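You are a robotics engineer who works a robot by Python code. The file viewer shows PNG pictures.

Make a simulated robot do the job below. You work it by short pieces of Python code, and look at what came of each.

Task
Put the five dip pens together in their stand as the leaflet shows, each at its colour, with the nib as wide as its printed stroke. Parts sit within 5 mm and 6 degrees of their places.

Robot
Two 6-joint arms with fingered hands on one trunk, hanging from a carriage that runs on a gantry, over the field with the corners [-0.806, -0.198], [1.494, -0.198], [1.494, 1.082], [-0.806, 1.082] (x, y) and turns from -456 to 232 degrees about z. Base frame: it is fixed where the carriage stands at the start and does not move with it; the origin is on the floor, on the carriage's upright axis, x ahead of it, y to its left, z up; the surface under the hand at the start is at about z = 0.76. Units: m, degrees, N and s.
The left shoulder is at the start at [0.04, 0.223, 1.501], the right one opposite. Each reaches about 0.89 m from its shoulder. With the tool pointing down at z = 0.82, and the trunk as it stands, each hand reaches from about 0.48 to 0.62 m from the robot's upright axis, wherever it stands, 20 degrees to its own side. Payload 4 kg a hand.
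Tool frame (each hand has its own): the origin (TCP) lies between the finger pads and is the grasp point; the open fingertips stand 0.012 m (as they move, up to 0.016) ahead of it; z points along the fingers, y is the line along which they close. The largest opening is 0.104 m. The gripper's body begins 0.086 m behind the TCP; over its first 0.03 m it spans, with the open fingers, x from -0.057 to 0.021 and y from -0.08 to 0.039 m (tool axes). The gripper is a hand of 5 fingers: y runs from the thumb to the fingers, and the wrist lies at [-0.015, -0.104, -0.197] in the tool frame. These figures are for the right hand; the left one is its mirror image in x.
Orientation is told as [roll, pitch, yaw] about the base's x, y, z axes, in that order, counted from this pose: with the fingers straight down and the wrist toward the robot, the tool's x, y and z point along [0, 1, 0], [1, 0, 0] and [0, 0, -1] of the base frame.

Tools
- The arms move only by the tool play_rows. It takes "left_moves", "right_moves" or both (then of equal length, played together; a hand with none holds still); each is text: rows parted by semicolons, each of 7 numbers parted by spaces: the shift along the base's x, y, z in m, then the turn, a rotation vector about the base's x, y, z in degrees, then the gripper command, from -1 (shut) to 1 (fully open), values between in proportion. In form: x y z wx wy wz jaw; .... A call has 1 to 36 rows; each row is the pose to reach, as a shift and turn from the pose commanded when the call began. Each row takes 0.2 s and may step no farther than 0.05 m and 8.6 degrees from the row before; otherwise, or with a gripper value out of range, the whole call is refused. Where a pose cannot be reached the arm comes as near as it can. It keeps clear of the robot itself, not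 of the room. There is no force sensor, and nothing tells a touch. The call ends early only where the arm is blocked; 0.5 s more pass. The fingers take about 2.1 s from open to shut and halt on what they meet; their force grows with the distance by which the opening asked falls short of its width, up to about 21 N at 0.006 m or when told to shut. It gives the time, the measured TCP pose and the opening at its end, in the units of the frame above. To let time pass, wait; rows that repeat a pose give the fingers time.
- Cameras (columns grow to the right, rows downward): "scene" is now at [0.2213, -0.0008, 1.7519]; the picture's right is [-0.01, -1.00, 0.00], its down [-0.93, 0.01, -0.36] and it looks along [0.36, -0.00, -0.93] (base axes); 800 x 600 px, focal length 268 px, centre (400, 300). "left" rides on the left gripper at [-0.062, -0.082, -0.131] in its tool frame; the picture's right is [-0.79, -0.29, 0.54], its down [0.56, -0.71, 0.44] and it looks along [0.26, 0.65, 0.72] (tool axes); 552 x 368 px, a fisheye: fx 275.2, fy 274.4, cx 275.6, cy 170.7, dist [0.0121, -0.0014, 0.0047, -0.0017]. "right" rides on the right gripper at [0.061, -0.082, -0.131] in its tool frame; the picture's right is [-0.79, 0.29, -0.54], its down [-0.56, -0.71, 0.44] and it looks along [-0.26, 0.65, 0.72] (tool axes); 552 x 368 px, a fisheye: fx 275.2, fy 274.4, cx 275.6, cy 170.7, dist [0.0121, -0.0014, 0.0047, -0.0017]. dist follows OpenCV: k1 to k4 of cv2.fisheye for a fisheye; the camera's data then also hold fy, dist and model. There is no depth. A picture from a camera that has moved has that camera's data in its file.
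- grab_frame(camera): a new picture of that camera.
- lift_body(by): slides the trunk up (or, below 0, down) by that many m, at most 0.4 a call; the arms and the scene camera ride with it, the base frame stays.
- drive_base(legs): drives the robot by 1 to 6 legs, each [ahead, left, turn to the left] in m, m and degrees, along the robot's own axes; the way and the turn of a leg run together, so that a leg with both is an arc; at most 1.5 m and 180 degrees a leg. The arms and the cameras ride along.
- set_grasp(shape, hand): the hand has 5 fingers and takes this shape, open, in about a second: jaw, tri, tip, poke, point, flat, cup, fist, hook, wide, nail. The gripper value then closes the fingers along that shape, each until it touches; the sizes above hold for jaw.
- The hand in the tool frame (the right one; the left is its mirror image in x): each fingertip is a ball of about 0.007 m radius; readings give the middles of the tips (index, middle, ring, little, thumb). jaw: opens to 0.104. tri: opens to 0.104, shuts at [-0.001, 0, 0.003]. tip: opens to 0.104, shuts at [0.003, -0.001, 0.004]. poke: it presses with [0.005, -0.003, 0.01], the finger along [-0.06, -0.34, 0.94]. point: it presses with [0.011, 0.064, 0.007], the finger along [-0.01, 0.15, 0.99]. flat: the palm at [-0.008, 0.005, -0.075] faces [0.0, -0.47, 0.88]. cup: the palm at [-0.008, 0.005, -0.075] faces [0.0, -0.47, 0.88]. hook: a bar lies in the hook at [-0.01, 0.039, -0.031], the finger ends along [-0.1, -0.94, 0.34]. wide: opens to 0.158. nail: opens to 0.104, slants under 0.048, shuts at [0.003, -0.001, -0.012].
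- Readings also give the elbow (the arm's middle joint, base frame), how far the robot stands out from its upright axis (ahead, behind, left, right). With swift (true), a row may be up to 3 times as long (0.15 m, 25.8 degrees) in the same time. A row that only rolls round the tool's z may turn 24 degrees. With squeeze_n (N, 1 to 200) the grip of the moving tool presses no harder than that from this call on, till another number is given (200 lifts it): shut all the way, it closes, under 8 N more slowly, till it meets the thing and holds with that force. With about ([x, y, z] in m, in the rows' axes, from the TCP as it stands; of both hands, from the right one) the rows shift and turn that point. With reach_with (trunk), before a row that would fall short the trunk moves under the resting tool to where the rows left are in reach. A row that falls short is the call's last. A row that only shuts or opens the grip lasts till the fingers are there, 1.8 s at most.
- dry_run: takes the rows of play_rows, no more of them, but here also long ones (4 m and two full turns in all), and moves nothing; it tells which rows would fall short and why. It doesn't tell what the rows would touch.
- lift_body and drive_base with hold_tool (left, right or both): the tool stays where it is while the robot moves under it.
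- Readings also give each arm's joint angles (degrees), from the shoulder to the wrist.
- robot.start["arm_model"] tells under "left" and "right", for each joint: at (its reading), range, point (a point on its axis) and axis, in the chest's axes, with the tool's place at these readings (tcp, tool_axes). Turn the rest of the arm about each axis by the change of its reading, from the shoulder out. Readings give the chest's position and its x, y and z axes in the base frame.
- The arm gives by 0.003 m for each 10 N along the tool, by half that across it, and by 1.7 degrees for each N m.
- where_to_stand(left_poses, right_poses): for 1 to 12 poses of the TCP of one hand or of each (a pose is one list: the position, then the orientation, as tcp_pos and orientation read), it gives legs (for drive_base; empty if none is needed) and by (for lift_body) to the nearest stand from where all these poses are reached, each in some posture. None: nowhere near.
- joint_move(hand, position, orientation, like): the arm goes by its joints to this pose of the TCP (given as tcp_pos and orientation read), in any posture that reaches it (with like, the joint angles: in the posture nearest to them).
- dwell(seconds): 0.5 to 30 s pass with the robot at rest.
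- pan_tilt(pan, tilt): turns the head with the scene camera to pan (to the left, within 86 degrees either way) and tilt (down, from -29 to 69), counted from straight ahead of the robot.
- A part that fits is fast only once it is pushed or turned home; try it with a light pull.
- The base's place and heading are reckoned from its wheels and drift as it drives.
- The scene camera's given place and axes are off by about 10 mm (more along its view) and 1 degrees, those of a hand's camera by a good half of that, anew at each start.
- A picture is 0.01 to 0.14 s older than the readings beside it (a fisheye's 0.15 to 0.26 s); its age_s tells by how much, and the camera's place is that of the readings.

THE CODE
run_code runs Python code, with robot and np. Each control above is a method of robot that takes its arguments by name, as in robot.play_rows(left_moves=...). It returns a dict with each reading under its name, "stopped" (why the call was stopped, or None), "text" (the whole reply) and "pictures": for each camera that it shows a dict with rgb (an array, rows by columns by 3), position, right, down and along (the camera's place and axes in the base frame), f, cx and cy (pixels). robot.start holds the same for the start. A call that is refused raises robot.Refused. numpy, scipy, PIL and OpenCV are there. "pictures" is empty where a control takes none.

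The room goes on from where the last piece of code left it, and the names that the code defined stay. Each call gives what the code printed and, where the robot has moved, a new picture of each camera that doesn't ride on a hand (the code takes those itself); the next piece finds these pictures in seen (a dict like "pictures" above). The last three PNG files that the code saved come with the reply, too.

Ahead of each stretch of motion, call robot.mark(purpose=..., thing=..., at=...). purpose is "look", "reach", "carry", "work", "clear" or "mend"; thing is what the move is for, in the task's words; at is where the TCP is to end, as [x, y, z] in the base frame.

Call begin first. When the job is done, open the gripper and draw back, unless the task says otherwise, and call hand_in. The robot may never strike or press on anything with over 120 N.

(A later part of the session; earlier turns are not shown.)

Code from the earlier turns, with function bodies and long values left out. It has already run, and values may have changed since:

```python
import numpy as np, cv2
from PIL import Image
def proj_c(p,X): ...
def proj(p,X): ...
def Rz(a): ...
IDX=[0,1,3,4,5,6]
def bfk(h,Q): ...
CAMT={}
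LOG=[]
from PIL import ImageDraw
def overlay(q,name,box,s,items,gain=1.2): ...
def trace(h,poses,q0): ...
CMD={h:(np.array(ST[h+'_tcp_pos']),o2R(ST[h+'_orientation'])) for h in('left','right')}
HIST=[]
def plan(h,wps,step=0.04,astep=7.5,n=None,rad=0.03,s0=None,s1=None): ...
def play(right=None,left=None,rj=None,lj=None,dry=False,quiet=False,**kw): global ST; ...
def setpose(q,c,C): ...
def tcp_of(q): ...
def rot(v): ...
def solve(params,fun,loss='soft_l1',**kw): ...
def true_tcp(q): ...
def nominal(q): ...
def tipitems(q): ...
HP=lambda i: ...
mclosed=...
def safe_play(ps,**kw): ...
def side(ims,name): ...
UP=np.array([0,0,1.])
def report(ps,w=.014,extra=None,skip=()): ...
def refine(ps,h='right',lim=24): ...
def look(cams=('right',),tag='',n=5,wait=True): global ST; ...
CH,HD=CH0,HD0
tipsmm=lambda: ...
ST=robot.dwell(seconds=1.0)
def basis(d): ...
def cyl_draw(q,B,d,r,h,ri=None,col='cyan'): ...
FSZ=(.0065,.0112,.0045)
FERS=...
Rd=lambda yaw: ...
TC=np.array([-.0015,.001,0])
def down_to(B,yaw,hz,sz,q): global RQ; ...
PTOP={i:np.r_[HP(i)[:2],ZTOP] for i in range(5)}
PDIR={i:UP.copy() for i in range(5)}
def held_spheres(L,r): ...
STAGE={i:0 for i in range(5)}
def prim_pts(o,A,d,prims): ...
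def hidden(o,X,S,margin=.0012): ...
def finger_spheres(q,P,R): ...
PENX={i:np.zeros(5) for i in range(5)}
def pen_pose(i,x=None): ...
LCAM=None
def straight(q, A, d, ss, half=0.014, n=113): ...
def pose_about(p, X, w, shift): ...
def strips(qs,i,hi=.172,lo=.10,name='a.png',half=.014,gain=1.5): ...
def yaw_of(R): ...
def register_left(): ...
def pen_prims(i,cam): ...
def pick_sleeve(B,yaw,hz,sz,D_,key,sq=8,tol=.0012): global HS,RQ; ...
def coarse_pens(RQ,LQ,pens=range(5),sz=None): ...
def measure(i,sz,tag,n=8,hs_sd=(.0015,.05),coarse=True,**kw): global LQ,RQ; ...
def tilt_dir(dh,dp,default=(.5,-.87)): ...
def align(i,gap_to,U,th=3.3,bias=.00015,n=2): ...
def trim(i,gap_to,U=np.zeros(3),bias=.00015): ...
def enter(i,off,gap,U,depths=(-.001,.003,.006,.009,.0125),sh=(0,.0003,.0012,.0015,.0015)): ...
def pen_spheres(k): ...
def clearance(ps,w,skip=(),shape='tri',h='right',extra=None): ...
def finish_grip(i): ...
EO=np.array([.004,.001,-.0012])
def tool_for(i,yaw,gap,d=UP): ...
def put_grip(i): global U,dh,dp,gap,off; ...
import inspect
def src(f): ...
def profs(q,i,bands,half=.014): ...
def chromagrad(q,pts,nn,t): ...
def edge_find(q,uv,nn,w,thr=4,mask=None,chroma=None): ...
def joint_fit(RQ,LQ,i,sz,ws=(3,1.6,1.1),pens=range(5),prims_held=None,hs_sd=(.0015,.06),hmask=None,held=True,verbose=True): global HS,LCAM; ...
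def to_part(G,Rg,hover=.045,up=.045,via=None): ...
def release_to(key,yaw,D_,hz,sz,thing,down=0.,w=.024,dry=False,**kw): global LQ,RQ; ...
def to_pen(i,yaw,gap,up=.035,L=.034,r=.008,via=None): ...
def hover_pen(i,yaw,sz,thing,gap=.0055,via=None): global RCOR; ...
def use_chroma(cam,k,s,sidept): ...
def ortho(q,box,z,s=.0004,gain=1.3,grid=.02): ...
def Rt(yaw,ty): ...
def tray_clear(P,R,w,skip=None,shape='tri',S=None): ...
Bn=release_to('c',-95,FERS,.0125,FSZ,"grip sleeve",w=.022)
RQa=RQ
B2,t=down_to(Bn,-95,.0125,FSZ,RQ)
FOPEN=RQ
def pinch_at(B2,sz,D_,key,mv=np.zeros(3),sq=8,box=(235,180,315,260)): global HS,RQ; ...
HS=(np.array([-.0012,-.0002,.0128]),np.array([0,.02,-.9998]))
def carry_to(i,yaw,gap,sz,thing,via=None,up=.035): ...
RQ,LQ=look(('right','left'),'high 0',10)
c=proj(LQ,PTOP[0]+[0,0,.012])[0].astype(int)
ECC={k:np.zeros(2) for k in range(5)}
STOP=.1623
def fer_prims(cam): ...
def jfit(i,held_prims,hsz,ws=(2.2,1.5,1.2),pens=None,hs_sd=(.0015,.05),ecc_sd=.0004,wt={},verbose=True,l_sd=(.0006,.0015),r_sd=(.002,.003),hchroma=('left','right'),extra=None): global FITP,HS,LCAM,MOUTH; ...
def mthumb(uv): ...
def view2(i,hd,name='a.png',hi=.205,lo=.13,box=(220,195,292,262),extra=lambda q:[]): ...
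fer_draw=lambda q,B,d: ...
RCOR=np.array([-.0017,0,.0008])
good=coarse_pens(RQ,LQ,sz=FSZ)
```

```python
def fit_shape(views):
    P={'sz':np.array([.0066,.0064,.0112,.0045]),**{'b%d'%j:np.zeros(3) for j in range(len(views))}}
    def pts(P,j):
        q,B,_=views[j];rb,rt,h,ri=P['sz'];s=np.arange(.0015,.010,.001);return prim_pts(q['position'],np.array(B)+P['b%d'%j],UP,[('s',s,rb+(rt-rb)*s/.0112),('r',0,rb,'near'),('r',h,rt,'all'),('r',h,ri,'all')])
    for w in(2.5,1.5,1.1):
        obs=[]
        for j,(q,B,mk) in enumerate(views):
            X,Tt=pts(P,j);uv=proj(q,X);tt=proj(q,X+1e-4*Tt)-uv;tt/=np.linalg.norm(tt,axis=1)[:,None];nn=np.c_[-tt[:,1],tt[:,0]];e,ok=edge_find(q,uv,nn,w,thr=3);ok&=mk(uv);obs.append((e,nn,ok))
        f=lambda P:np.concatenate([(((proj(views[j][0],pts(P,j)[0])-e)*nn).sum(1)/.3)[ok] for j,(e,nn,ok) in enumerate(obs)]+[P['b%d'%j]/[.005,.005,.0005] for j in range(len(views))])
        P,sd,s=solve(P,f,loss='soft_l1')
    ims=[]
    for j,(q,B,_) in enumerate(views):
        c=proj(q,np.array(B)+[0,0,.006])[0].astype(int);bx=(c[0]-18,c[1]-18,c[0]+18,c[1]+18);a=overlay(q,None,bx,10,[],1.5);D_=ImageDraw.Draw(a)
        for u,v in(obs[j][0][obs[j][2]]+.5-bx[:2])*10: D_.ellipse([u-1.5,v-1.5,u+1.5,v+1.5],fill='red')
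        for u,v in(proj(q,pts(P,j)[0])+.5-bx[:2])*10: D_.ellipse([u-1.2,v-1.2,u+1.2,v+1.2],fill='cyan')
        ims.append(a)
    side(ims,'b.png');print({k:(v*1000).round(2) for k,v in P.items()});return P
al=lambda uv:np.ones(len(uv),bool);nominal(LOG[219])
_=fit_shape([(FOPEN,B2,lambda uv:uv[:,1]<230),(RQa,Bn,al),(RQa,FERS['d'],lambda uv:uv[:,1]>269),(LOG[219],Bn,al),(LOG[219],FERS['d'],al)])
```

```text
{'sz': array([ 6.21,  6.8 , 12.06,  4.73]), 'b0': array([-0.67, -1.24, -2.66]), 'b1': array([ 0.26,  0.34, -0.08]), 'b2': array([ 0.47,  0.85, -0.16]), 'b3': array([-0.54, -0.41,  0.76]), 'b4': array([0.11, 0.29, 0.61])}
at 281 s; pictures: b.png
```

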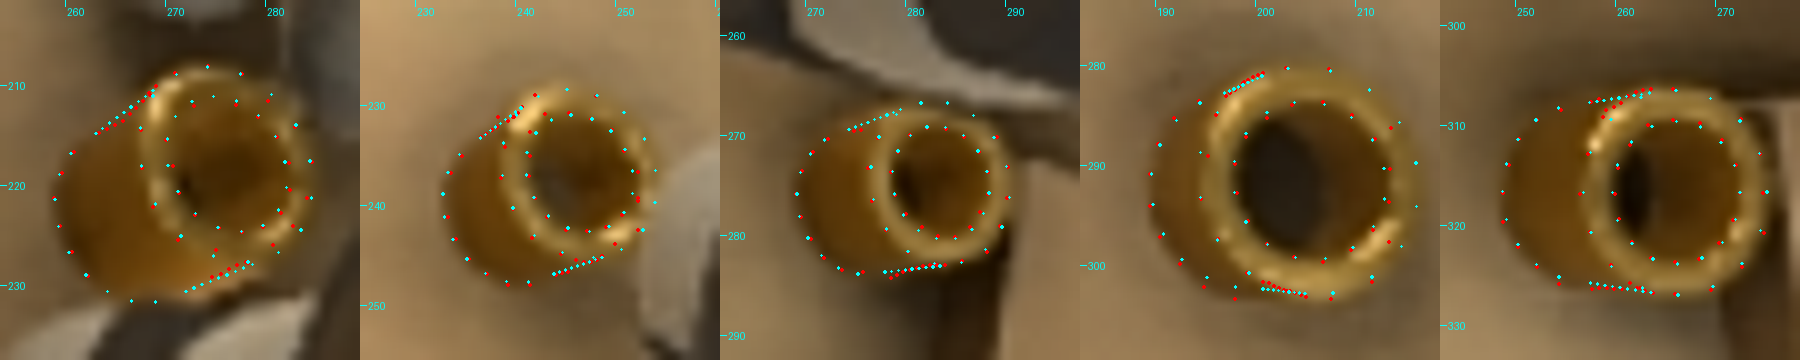

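```python
FSZ=(.0065,.012,.0047)
def fer_prims(cam):
    r,h,ri=FSZ
    if cam=='left': return [('s',np.arange(.0008,h,.0006),r),('r',0.0002,r-.0002,'near'),('r',h,r-.0002,'far')]
    return [('s',np.arange(.001,h-.001,.0015),r),('r',0.0002,r-.0002,'near'),('r',h,r+.0003,'all'),('r',h,r+.0003,'far'),('r',h,ri-.0002,'all'),('r',h,ri-.0002,'far')]
_s=inspect.getsource(jfit)
_s=_s.replace("ok&=~(hidden(c,X,FS,-.0003) if k=='h' else hidden(c,X,np.vstack([FS,HSp])))","ok&=~((hidden(c,X,FS,-.0008) if cam=='left' else np.zeros(len(X),bool)) if k=='h' else hidden(c,X,np.vstack([FS,HSp])))").replace("hchroma=('left','right')","hchroma=('left',)").replace("if cam=='right' else [('r',0,.00385,'far')])","if cam=='right' else [])").replace("P['st']/.0003","P['st']/.0001")
JFIT_SRC=_s;exec(_s,globals());STOP=.1621
HS=(np.array([-.0012,-.0002,.0130]),np.array([0,.02,-.9998]));ECC[0]=np.zeros(2);RCOR=np.array([-.0017,0,.0008])
off,gap,dh,dp=jfit(0,fer_prims,FSZ,pens=good,hs_sd=(.001,.04));view2(0,fer_draw)
```

```text
offset mm [-3.02 -3.32] gap 27.5 tilt part [-2.  -5.6] pen [0.1 0.2] | in hand [-2.  -0.1 13. ] [-5.3  1. ] | cam [-3.3 -1.3  0.1] ecc [ 0.13 -0.73] top [0.02] n [('rg', 58), ('rm', 47), ('rh', 28), ('lg', 58), ('lm', 16), ('lh', 22)] res 0.76
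at 281 s; pictures: a.png
```

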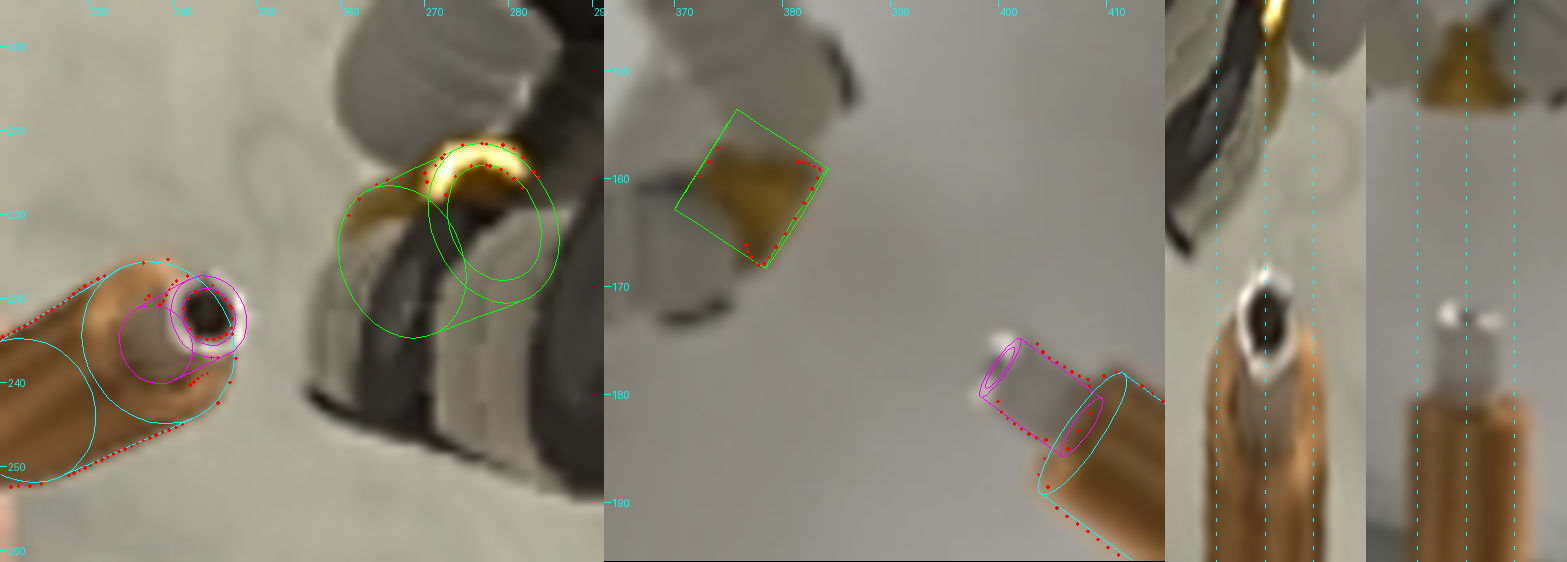

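```python
HS=(HS[0],(lambda v:v/np.linalg.norm(v))(np.array([-.045,.018,-1])))
def come_down(i,gap_to,U=np.zeros(3),bias=0.):
    P0,Rc=CMD['right'];P,R=RQ['T'];B=P+R@HS[0];D=PTOP[i]+PDIR[i]*gap_to+U*bias-B
    return [(P0+np.r_[D[:2]*a,D[2]*b],Rc) for a,b in((.7,.45),(1,.85),(1,1))]
safe_play(come_down(0,.0025))
RQ,LQ=look(('right','left'),'low 0',10)
off,gap,dh,dp=jfit(0,fer_prims,FSZ,pens=good,hs_sd=(.0004,.02),ecc_sd=.00005,wt={('r','m'):0});view2(0,fer_draw,hi=.19,lo=.115)
```

```text
right n 3 t 282.5 pos [0.57, -0.2294, 0.9433] err mm [ 5.2  0.1 -0.5] deg [-0.33 -0.3   0.1 ] w 0.0036 q [38.0, -6.2, 0.0, 59.7, 0.2, -63.2, -9.0] chest [0.3861, 0.4554, 1.3881]
  offset mm [ 1.14 -0.13] gap 1.7 tilt part [-1.8 -6.7] pen [-0.   0.1] | in hand [-2.2  0.1 13.5] [-5.9  2.1] | cam [-2.3 -1.1  0.2] ecc [ 0.12 -0.74] top [-0.] n [('rg', 38), ('rh', 28), ('lg', 58), ('lm', 16), ('lh', 23)] res 0.56
at 283 s; pictures: scene, a.png
```

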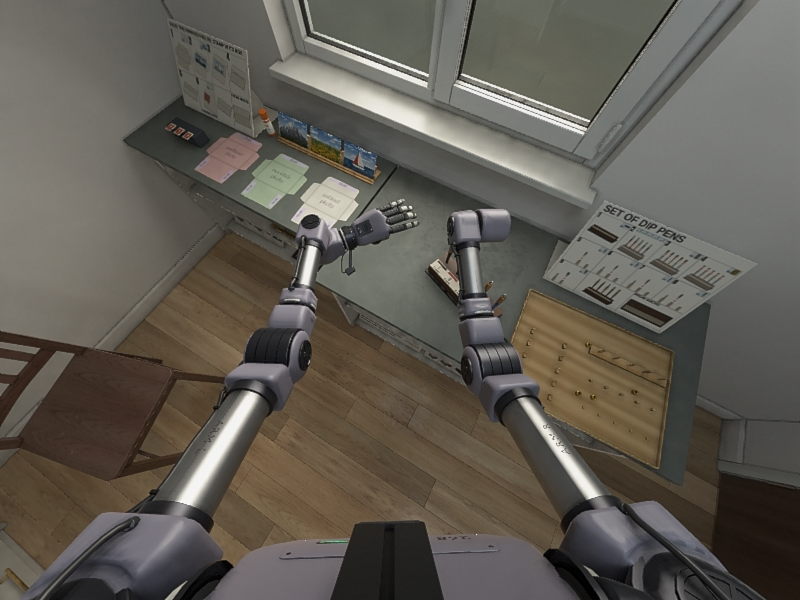

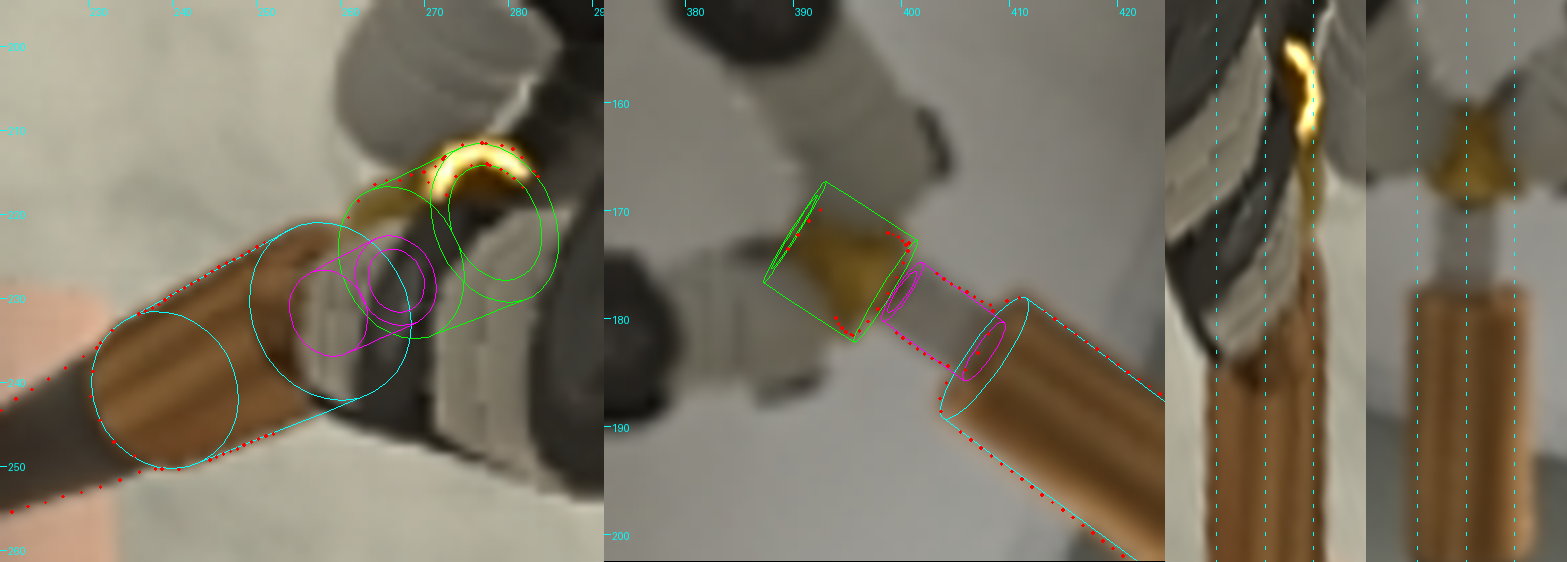

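```python
def fmeas(i,tag,**kw):
    global RQ,LQ
    RQ,LQ=look(('right','left'),tag,10);a=dict(pens=good,hs_sd=(.0004,.01),ecc_sd=.00005,wt={('r','m'):0});a.update(kw);r=jfit(i,fer_prims,FSZ,**a);view2(i,fer_draw,hi=.19,lo=.115);return r
P0,Rc=CMD['right'];safe_play([(P0+[-.0012,.0001,0],Rc)],quiet=True)
off,gap,dh,dp=fmeas(0,'low 0')
```

```text
offset mm [-0.19  1.55] gap 1.8 tilt part [-1.3 -7.1] pen [0.1 0.3] | in hand [-2.2  0.1 13.7] [-5.8  2.4] | cam [-1.7 -0.7  0.1] ecc [ 0.12 -0.74] top [-0.] n [('rg', 35), ('rh', 28), ('lg', 58), ('lm', 16), ('lh', 23)] res 0.59
at 284 s; pictures: scene, a.png
```

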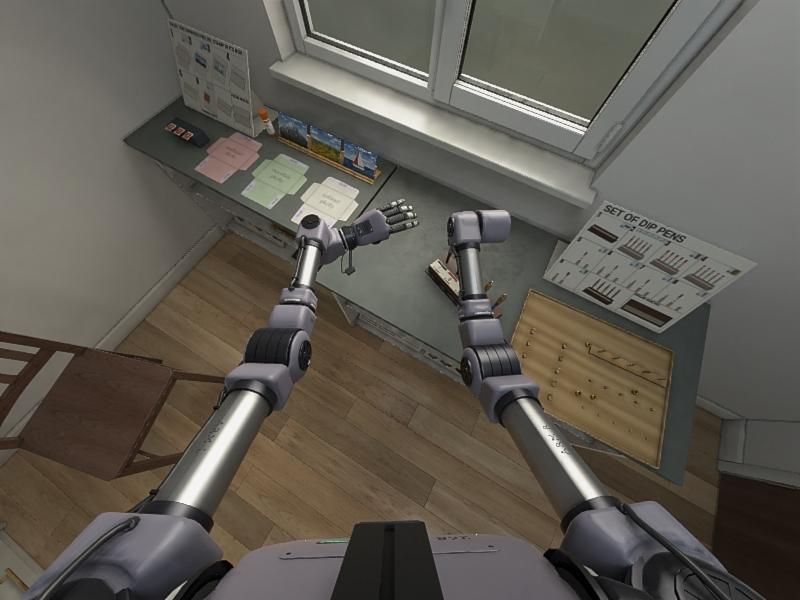

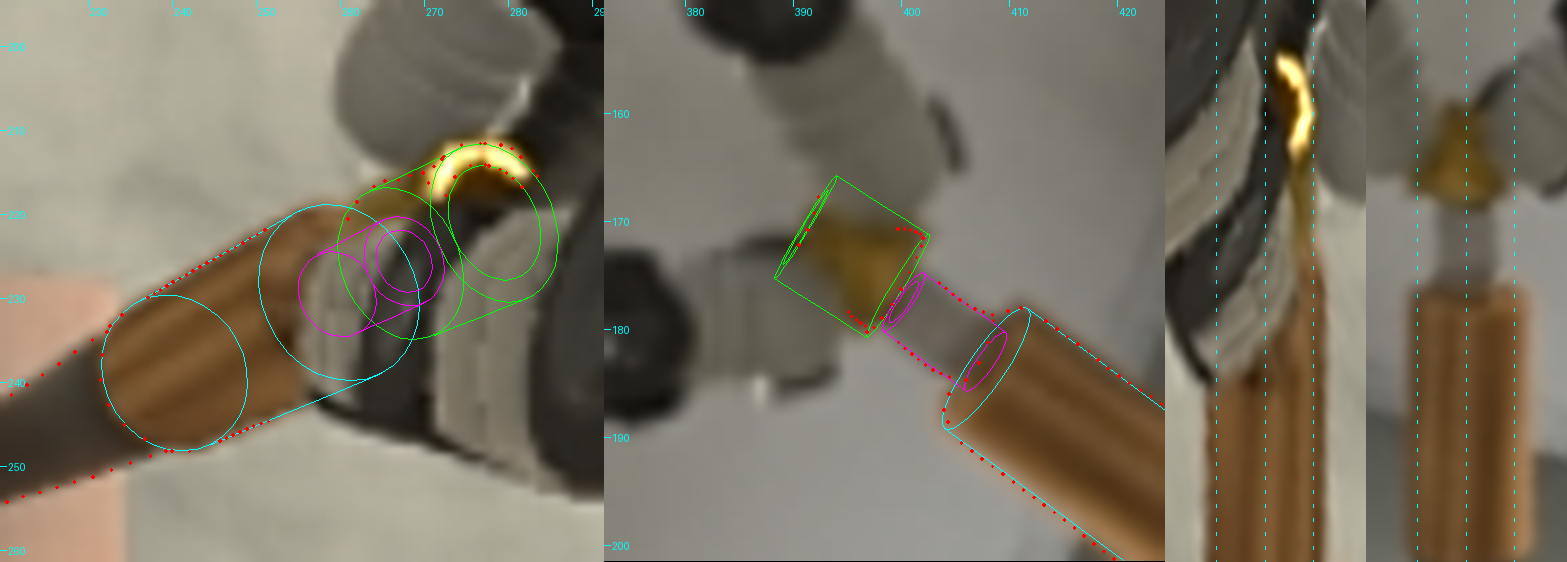

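```python
prev=None
for k in range(len(HIST)-46,len(HIST)):
    c,r=HIST[k];P,R=c['right'];e=(np.array(r['right_tcp_pos'])-P)*1000;t=trace('right',[(P,R)],r['right_joint angles'])[0,:6]
    if prev is not None and P[0]>.3: print(k,'t',r['clock'],'dcmd',((P-prev[0])*1000).round(1),'err',e.round(1),'dq',(t-prev[1]).round(2))
    prev=(P,t)
Q=np.array(ST['right_joint angles'])[IDX][None];p_,r_,ax,pt=bfk('right',Q);print((Rz(HD)@np.cross(ax,p_[:,None]-pt)[0].T).T*np.radians(1)*1000)
print([(k,l['tag'],l['rd']['clock'],l['rd']['right_tcp_pos']) for k,l in enumerate(LOG) if k>240 and l['cam']=='right'])
```

```text
92 t 196.8 dcmd [ 402.2 -200.9  167.3] err [ 6.6  0.6 -1.3] dq [  48.39  -25.43    2.66   12.2    -0.38 -117.37]
93 t 198.0 dcmd [ 2.7  3.7 -0.4] err [ 4.3  1.9 -1.2] dq [ 0.44 -0.58 -0.17 -0.24 -1.42 -0.  ]
94 t 199.1 dcmd [ 1.2  0.1 -2.1] err [ 5.7  0.6 -0.5] dq [-0.01 -0.23 -0.37 -0.21  0.37 -0.07]
95 t 201.0 dcmd [  0.5  -1.5 -14.8] err [ 5.2  1.3 -0.5] dq [-0.43 -0.13 -2.23 -0.08  2.66 -0.2 ]
96 t 202.7 dcmd [ -0.7   2.7 -31.6] err [ 4.5  2.1 -2.5] dq [-3.1  -1.89 -2.99 -4.16  8.72 -1.08]
97 t 204.4 dcmd [0. 0. 0.] err [ 4.4  2.  -2.5] dq [-0. -0.  0. -0.  0.  0.]
101 t 215.1 dcmd [449.1 -31.2 166.6] err [ 5.3  0.6 -0.8] dq [ 29.94 -35.87  20.77   4.32 -19.87 -87.61]
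102 t 216.1 dcmd [-1.1 -0.1 -3.9] err [4.1 0.7 0.3] dq [-0.26  0.17 -0.38  0.17  0.64 -0.01]
103 t 218.1 dcmd [  1.   -2.3 -15.2] err [ 5.4  0.1 -0. ] dq [-0.21  0.05 -2.59  0.09  2.79 -0.13]
104 t 219.9 dcmd [  1.9  -5.3 -32.8] err [5.3 0.2 2.1] dq [-0.68  0.09 -5.59  0.16  7.44 -0.41]
105 t 221.9 dcmd [0. 0. 0.] err [5.3 0.2 2.3] dq [-0. -0.  0. -0. -0. -0.]
109 t 233.0 dcmd [495.8  64.6 167.5] err [ 4.5 -0.3 -1.5] dq [ 10.1  -36.14  42.46  -3.06 -39.08 -55.42]
110 t 234.1 dcmd [-0.2  3.4 -4.3] err [ 4.2  0.1 -1.7] dq [-0.68 -0.21  0.28 -0.21  0.4  -0.01]
111 t 235.3 dcmd [-1.7  1.5  0.5] err [ 4.9  0.2 -1.2] dq [-0.36  0.06  0.69  0.06 -0.33 -0.02]
112 t 237.1 dcmd [  1.1  -1.8 -15. ] err [ 6.7 -1.   4.8] dq [-0.1   0.1  -2.64  0.15  2.73 -0.16]
113 t 238.3 dcmd [0. 0. 9.] err [ 6.5  1.5 -0.8] dq [ 0.26 -0.04  1.25 -0.07 -1.51  0.1 ]
114 t 239.6 dcmd [-1.5  1.4 -1.1] err [ 6.3  0.7 -0.6] dq [-1.34 -0.55  1.34 -1.57  1.45 -0.48]
115 t 240.8 dcmd [-0.5 -0.1 -5.5] err [ 6.1  1.4 -0.8] dq [-0.2   0.09 -0.7   0.11  0.9  -0.05]
116 t 241.9 dcmd [  0.2   1.7 -11. ] err [ 6.9 -0.5  3.3] dq [-0.53 -0.09 -1.22 -0.07  1.74 -0.05]
117 t 243.4 dcmd [-0.   0.  -0.2] err [4.1 0.5 0.9] dq [-1.43 -0.1   1.47 -0.1   2.15 -0.29]
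118 t 245.4 dcmd [  1.   -4.  -31.6] err [ 3.4  1.8 -0.1] dq [ 2.67  1.37 -8.55  3.33  2.25  0.27]
119 t 247.5 dcmd [0. 0. 0.] err [ 3.3  2.  -0.1] dq [0. 0. 0. 0. 0. 0.]
123 t 261.9 dcmd [ 856.2 -190.9  172.9] err [ 5.6  0.2 -1. ] dq [  56.18  -50.45   24.76   -5.54  -32.23 -131.54]
124 t 263.0 dcmd [ 0.1  3.8 -2.6] err [ 6.4  0.  -1. ] dq [-0.78 -0.23  0.91 -0.26 -0.09  0.14]
125 t 264.3 dcmd [ 0.5 -0.8 -5.2] err [ 5.8  1.6 -1.1] dq [ 0.16  0.02 -1.22  0.14  1.   -0.37]
126 t 265.2 dcmd [  0.8  -1.  -11.3] err [ 6.3  2.4 -1.8] dq [ 0.28  0.03 -2.53  0.3   2.11 -0.8 ]
127 t 267.1 dcmd [ -3.6   2.4 -30.3] err [5.2 1.4 0.1] dq [-3.14  0.44 -0.54  1.94  6.23 -2.91]
128 t 269.1 dcmd [0. 0. 0.] err [5.2 1.4 0.3] dq [ 0. -0. -0.  0.  0. -0.]
132 t 281.0 dcmd [502.4  -6.2 188.6] err [5.1 0.  0.6] dq [ 35.78 -39.74   5.63 -17.52 -35.73 -39.5 ]
133 t 282.5 dcmd [  3.    3.2 -25. ] err [ 5.2  0.1 -0.5] dq [-0.63 -0.28 -3.57 -0.3   4.2   0.06]
134 t 283.6 dcmd [-1.2  0.1  0. ] err [4.7 1.1 0.5] dq [-0.15  0.09  0.29  0.1  -0.14 -0.07]
[[  3.9602  -6.6697  11.1546]
 [-10.9789  -6.8779  -0.4009]
 [  1.356   -3.051    7.0395]
 [  3.2062   2.0475  -0.5795]
 [  1.8818  -2.9928   1.6484]
 [  0.6002   0.253    0.1497]]
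[(241, 'at sleeve', 255.0, [-0.289, -0.0376, 0.7924]), (242, 'closed sleeve', 256.5, [-0.289, -0.0375, 0.7924]), (243, 'over 0', 262.4, [0.5676, -0.2302, 0.9643]), (245, 'over 0', 263.5, [0.5685, -0.2268, 0.9618]), (247, 'on 0', 265.7, [0.5695, -0.2259, 0.9444]), (249, 'grip 0 home', 267.6, [0.565, -0.2247, 0.9162]), (251, 'above part', 273.4, [0.0647, -0.2266, 0.8227]), (253, 'at sleeve', 275.1, [0.0635, -0.2264, 0.7777]), (254, 'closed sleeve', 277.0, [0.0648, -0.227, 0.7794]), (255, 'high 0', 281.5, [0.5669, -0.2324, 0.9691]), (257, 'low 0', 283.0, [0.57, -0.2296, 0.9437]), (259, 'low 0', 284.1, [0.5683, -0.228, 0.944])]
at 284 s; pictures: none, as the robot has not moved
```

```python
U=np.array([0,-1.,0])
robot.mark(purpose="work",thing="ferrule",at=list(np.array(ST['right_tcp_pos'])-[0,0,.014]))
P0,Rc=CMD['right'];e0=np.array(ST['right_tcp_pos'])-P0;Pa=P0+[.00025,-.0013,0]
safe_play([(Pa-[0,0,.0004],Rc),(Pa-[0,0,.002],Rc),(Pa-[0,0,.004],Rc)],quiet=True);e1=np.array(ST['right_tcp_pos'])-CMD['right'][0];print('lag',((e1-e0)*1000).round(1))
off,gap,dh,dp=fmeas(0,'on 0',hs_sd=(.0006,.02))
```

```text
lag [ 1.6 -1.4  0.5]
  offset mm [ 1.05 -0.22] gap -2.7 tilt part [-1.7 -7.4] pen [ 0.1 -0. ] | in hand [-2.3  0.4 14.1] [-6.3  2.5] | cam [-2.1 -0.3 -0.3] ecc [ 0.1  -0.74] top [-0.] n [('rg', 32), ('rh', 28), ('lg', 58), ('lm', 9), ('lh', 22)] res 0.53
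at 285 s; pictures: scene, a.png
```

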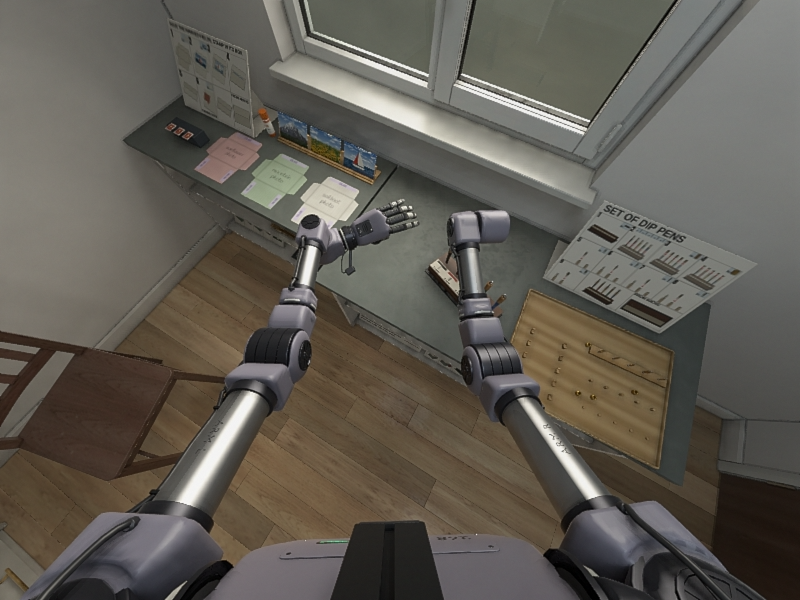

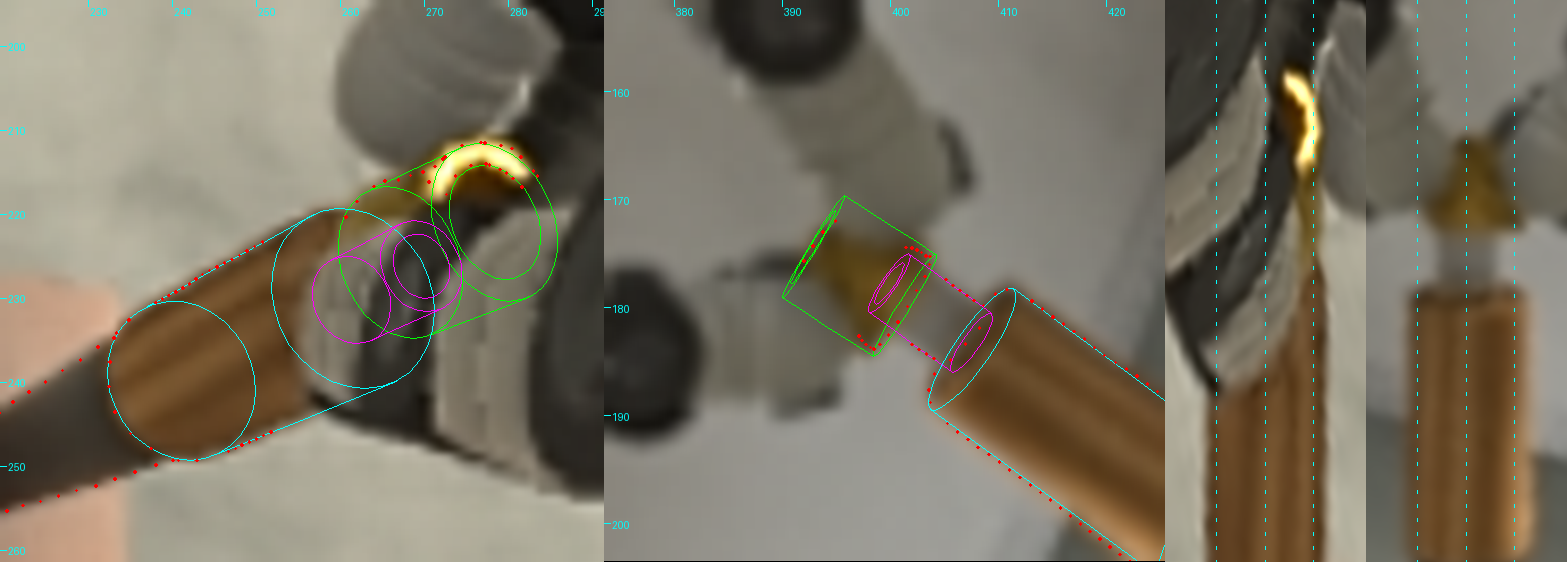

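```python
P0,Rc=CMD['right'];e0=np.array(ST['right_tcp_pos'])-P0
safe_play([(P0+[-.0008,-.0012,-.003],Rc),(P0+[-.0009,-.0016,-.006],Rc),(P0+[-.0009,-.0016,-.009],Rc)],quiet=True);e1=np.array(ST['right_tcp_pos'])-CMD['right'][0];print('lag',((e1-e0)*1000).round(1))
HS=(np.array([-.0022,.0001,.0135]),(lambda v:v/np.linalg.norm(v))(np.array([-.06,.03,-1])))
off,gap,dh,dp=fmeas(0,'on 0',hs_sd=(.0006,.02),ecc_sd=.0002,wt={('r','m'):0,('l','m'):0});strips([RQ,LQ],0,hi=.175,lo=.11,name='b.png')
```

```text
lag [-0.5  2.3  1.4]
  offset mm [0.3  0.75] gap -11.1 tilt part [-1.1 -8.6] pen [-0.1 -0.7] | in hand [-2.1  0.4 14.1] [-6.6  3.9] | cam [-2.2 -1.6 -0.6] ecc [ 0.14 -0.69] top [0.] n [('rg', 20), ('rh', 29), ('lg', 52), ('lh', 13)] res 0.59
at 287 s; pictures: scene, a.png, b.png
```

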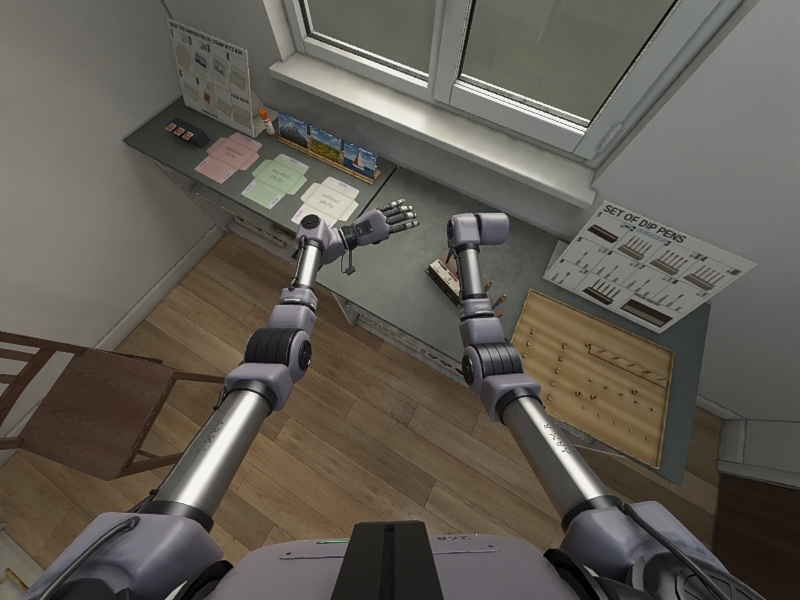

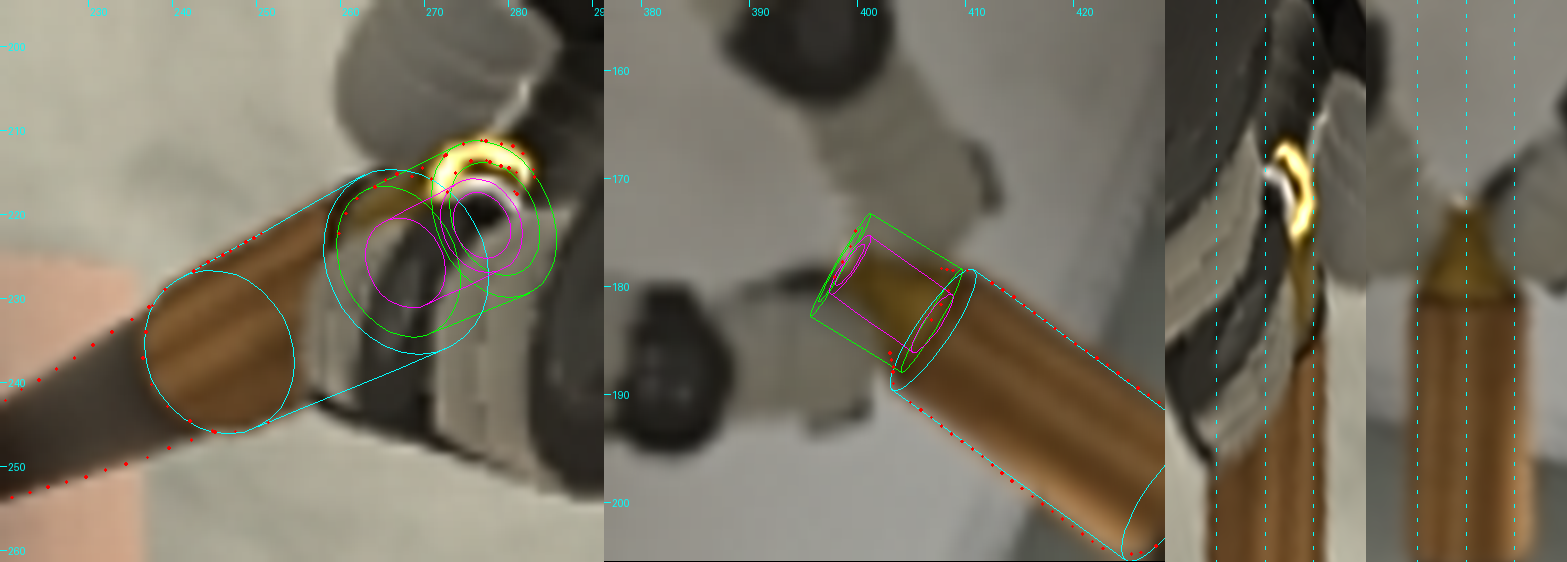

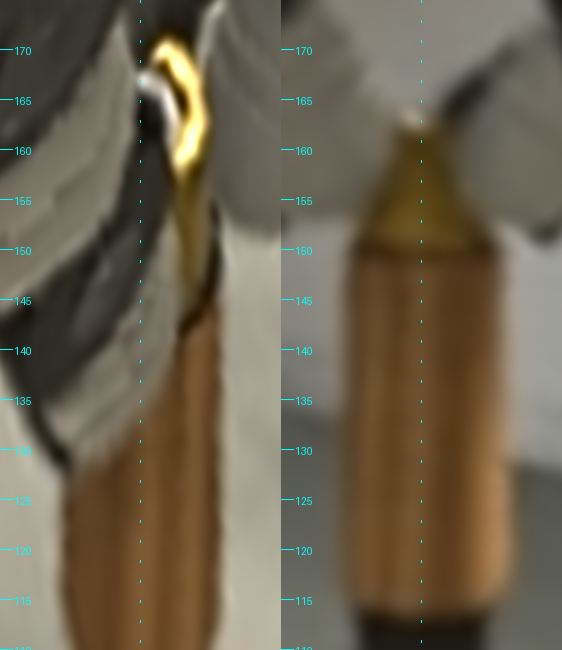

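```python
P,R=RQ['T'];Bc=P+R@(HS[0]+HS[1]*.006);dh_=np.array([-.01,-.10,1]);dh_/=np.linalg.norm(dh_);w=np.cross(dh_,UP);p0=CMD['right'];sh=(HP(0)-Bc)*[1,1,0];print(sh*1000)
ps=[pose_about(p0,Bc,w*a,sh*a+[0,0,-z]) for a,z in((.6,0),(1,.0008),(1,.003),(1,.0052),(1,.0052))]
safe_play(ps);PPRESS=CMD['right']
RQ,LQ=look(('right','left'),'ferrule pressed',8);nominal(RQ);register_left();PENX[0]=np.zeros(5);RQ1,LQ1=RQ,LQ;print(tipsmm())
side([overlay(RQ,None,(235,190,305,260),9,[],1.5)],'a.png');strips([RQ,LQ],0,hi=.175,lo=.105,name='b.png')
```

```text
[-0.2222  1.816  -0.    ]
right n 5 t 288.1 pos [0.569, -0.2294, 0.9291] err mm [6.2 0.3 3.8] deg [-0.62 -0.34  0.23] w 0.0043 q [34.3, -7.6, 0.0, 61.0, -4.6, -56.2, -9.4] chest [0.3862, 0.455, 1.3882]
[[5.5, 7.2, 4.1], [-9.8, 10.2, 5.4], [0.0, -10.4, 2.9]]
at 289 s; pictures: scene, a.png, b.png
```

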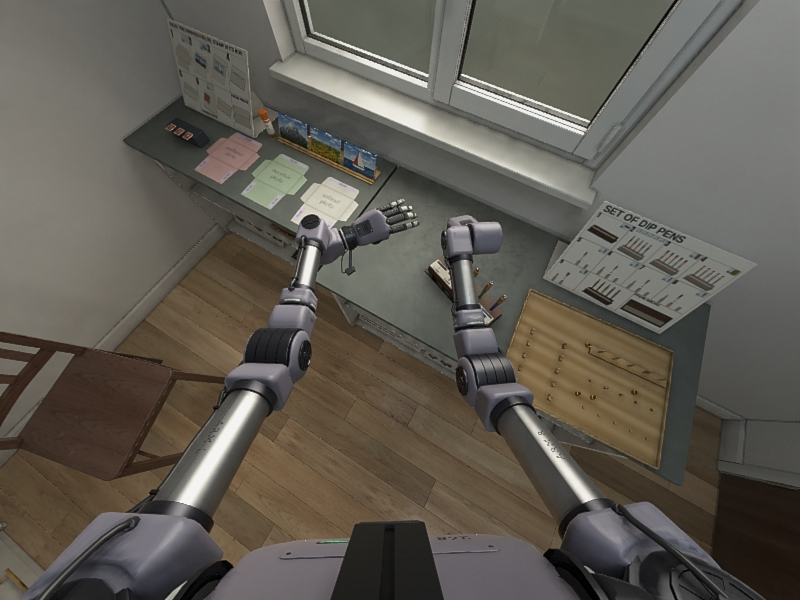

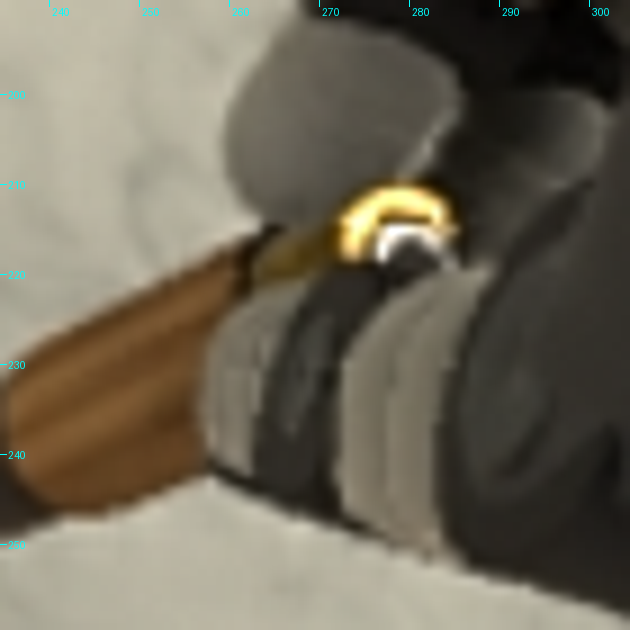

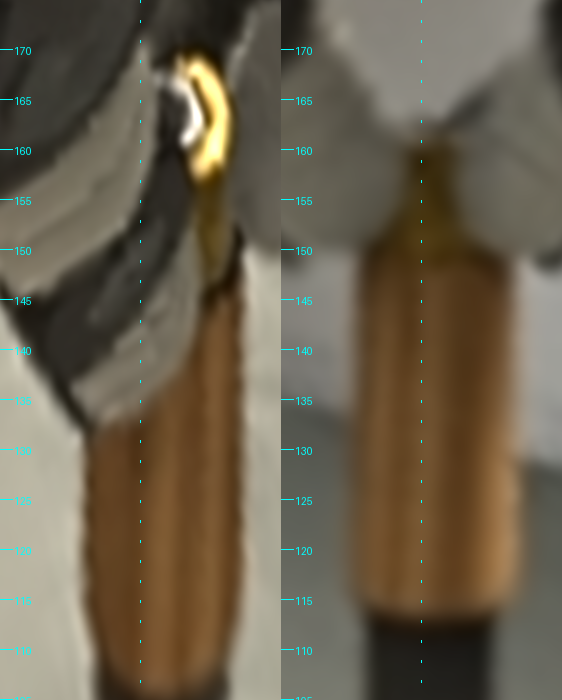

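```python
P0,Rc=PPRESS
safe_play([(P0+[-.0005,0,.005],Rc),(P0+[-.0008,0,.009],Rc)])
RQ,LQ=look(('right','left'),'ferrule pulled',8);nominal(RQ);register_left()
side([overlay(RQ,None,(235,190,305,260),9,[],1.5)],'a.png');strips([LQ1,LQ],0,hi=.175,lo=.105,name='b.png')
```

```text
right n 2 t 289.4 pos [0.5663, -0.2279, 0.9317] err mm [ 4.3  1.8 -2.6] deg [-0.34 -0.36  0.33] w 0.0036 q [34.1, -7.6, 0.0, 62.3, -4.5, -57.5, -9.5] chest [0.3861, 0.4555, 1.388]
at 290 s; pictures: scene, a.png, b.png
```

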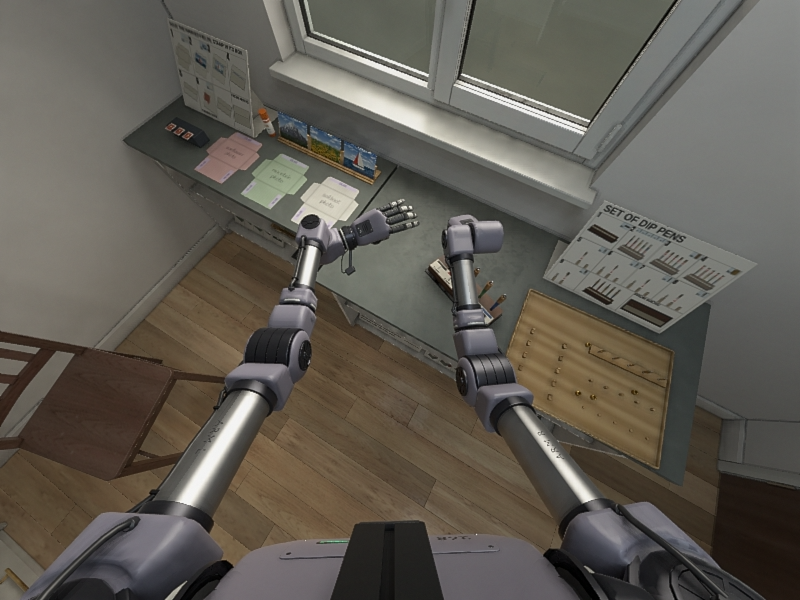

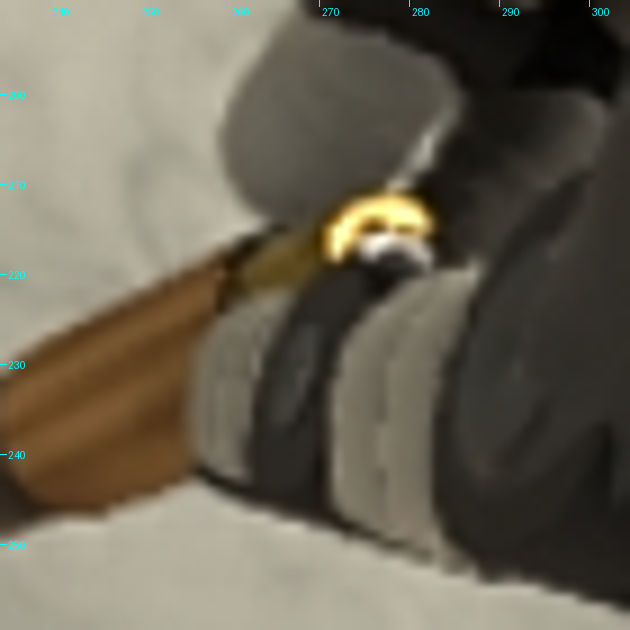

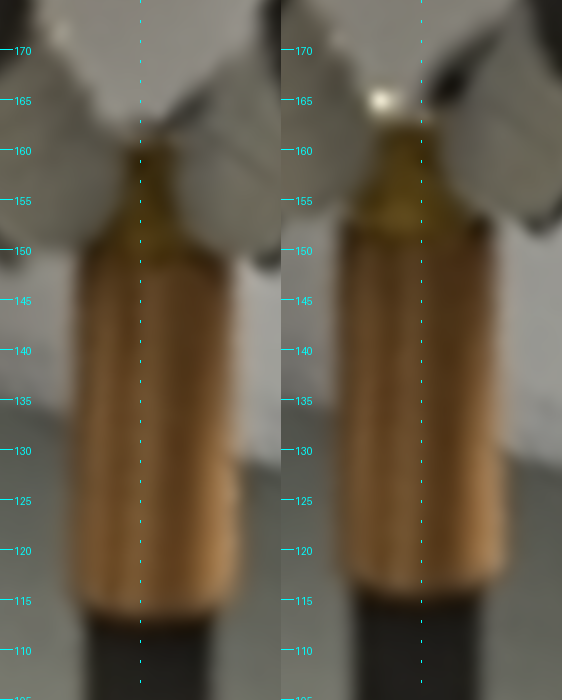

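```python
STAGE[0]=2;PENX[0]=np.zeros(5)
via=[(.29,-.20,.965,-82),(.10,-.15,.91,-128),(-.025,-.065,.85,-157)]
release_to('b',-160,FERS,.0128,FSZ,"ferrule",w=.02,dry=True,via=via,up=.026)
```

```text
[ 10.  18.  28.  23.  30.  42.  50.  76.  98. 121. 145. 155. 161. 170. 184. 203. 226. 248. 260. 263.]
n 17 pens 23.0 left hand 171 margin 19.0 sv 7.2 maxdq 9.0 end [-28.  42.  91.   4. -75. 116.]
every row is in reach
right fingertips at the last pose, as now bent (base frame): [[-0.04, -0.064, 0.819], [-0.046, -0.05, 0.819], [-0.039, -0.029, 0.888], [-0.041, -0.013, 0.893], [-0.023, -0.052, 0.82]]
at 290 s; pictures: scene
```

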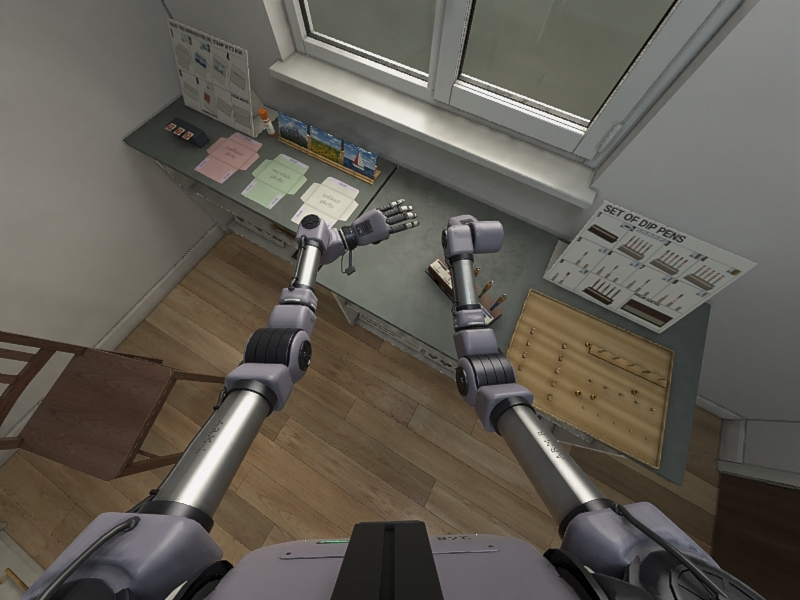

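```python
Bn=release_to('b',-160,FERS,.0128,FSZ,"ferrule",w=.02,via=via,up=.03,down=.0035)
```

```text
[ 10.  21.  29.  25.  31.  43.  50.  75.  97. 120. 144. 155. 160. 170. 184. 203. 226. 248. 260. 263.]
n 17 pens 25.0 left hand 170 margin 19.0 sv 7.2 maxdq 9.0 end [-28.  42.  91.   4. -75. 116.]
[  8.  17.  26.  22.  30.  42.  49.  75.  97. 120. 144. 154. 160. 170. 184. 203. 226. 248. 260. 263.]
n 17 pens 22.0 left hand 169 margin 19.0 sv 7.2 maxdq 9.0 end [-28.  42.  91.   4. -75. 116.]
right n 20 t 296.1 pos [-0.0319, -0.0549, 0.823] err mm [ 6.8  2.  -0.8] deg [-0.01  0.32  0.3 ] w 0.0216 q [-28.3, 41.4, 0.0, 91.4, 3.1, -75.4, 115.7] chest [0.3861, 0.4555, 1.3881]
part moved by mm [ 0.8 -0.5  0. ] 48 0.89
at 297 s; pictures: scene, a.png
```

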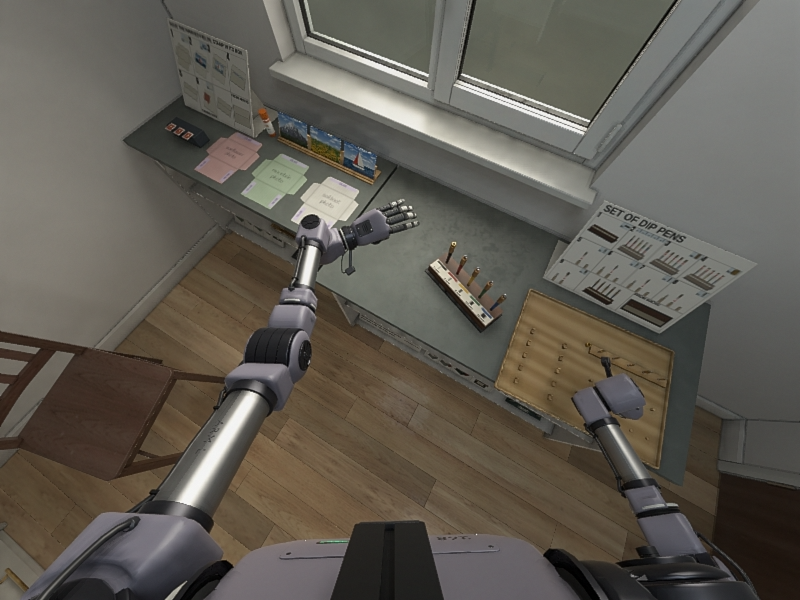

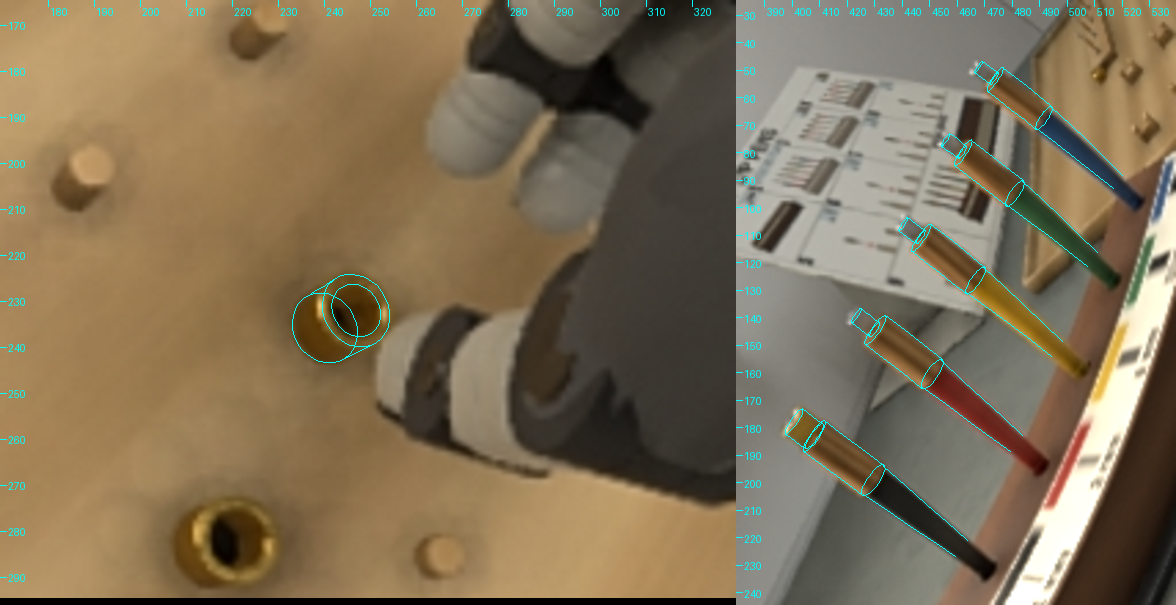

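```python
def pick_fer(Bn,yaw,key,hz=.0128):
    B2,t=down_to(Bn,yaw,hz,FSZ,RQ);e=t-TC;P,R=true_tcp(RQ);mv=np.zeros(3);assert np.linalg.norm(e)<.0035
    if np.linalg.norm(e)>.0012: mv=R@e*[1,1,0]*.8
    h=P[2]-B2[2]
    if abs(h-hz)>.0007: mv[2]=hz-h
    pinch_at(B2,FSZ,FERS,key,mv=mv);print(HS)
pick_fer(Bn,-160,'b')
```

```text
right n 4 t 297.9 pos [-0.0381, -0.0563, 0.7787] err mm [ 3.8  2.  -0.9] deg [-0.14  0.38  0.5 ] w 0.0216 q [-23.0, 35.7, 0.0, 80.4, -1.6, -68.0, 112.7] chest [0.3861, 0.4555, 1.3881]
sleeve in tool mm [-0.5 -2.1  0. ] 33 1.49 height 12.7 [[6.7, 18.1, 4.5], [-10.8, 17.5, 3.9], [0.4, -20.8, 3.4]]
closed 0.0061 [[6.6, 8.8, 3.9], [-9.8, 10.9, 3.9], [-0.7, -11.8, 3.1]] [-0.0349, -0.0557, 0.7787]
(array([-0.0013,  0.0004,  0.0127]), array([ 0.0035, -0.0018, -0.9999]))
at 299 s; pictures: scene, a.png, c.png
```

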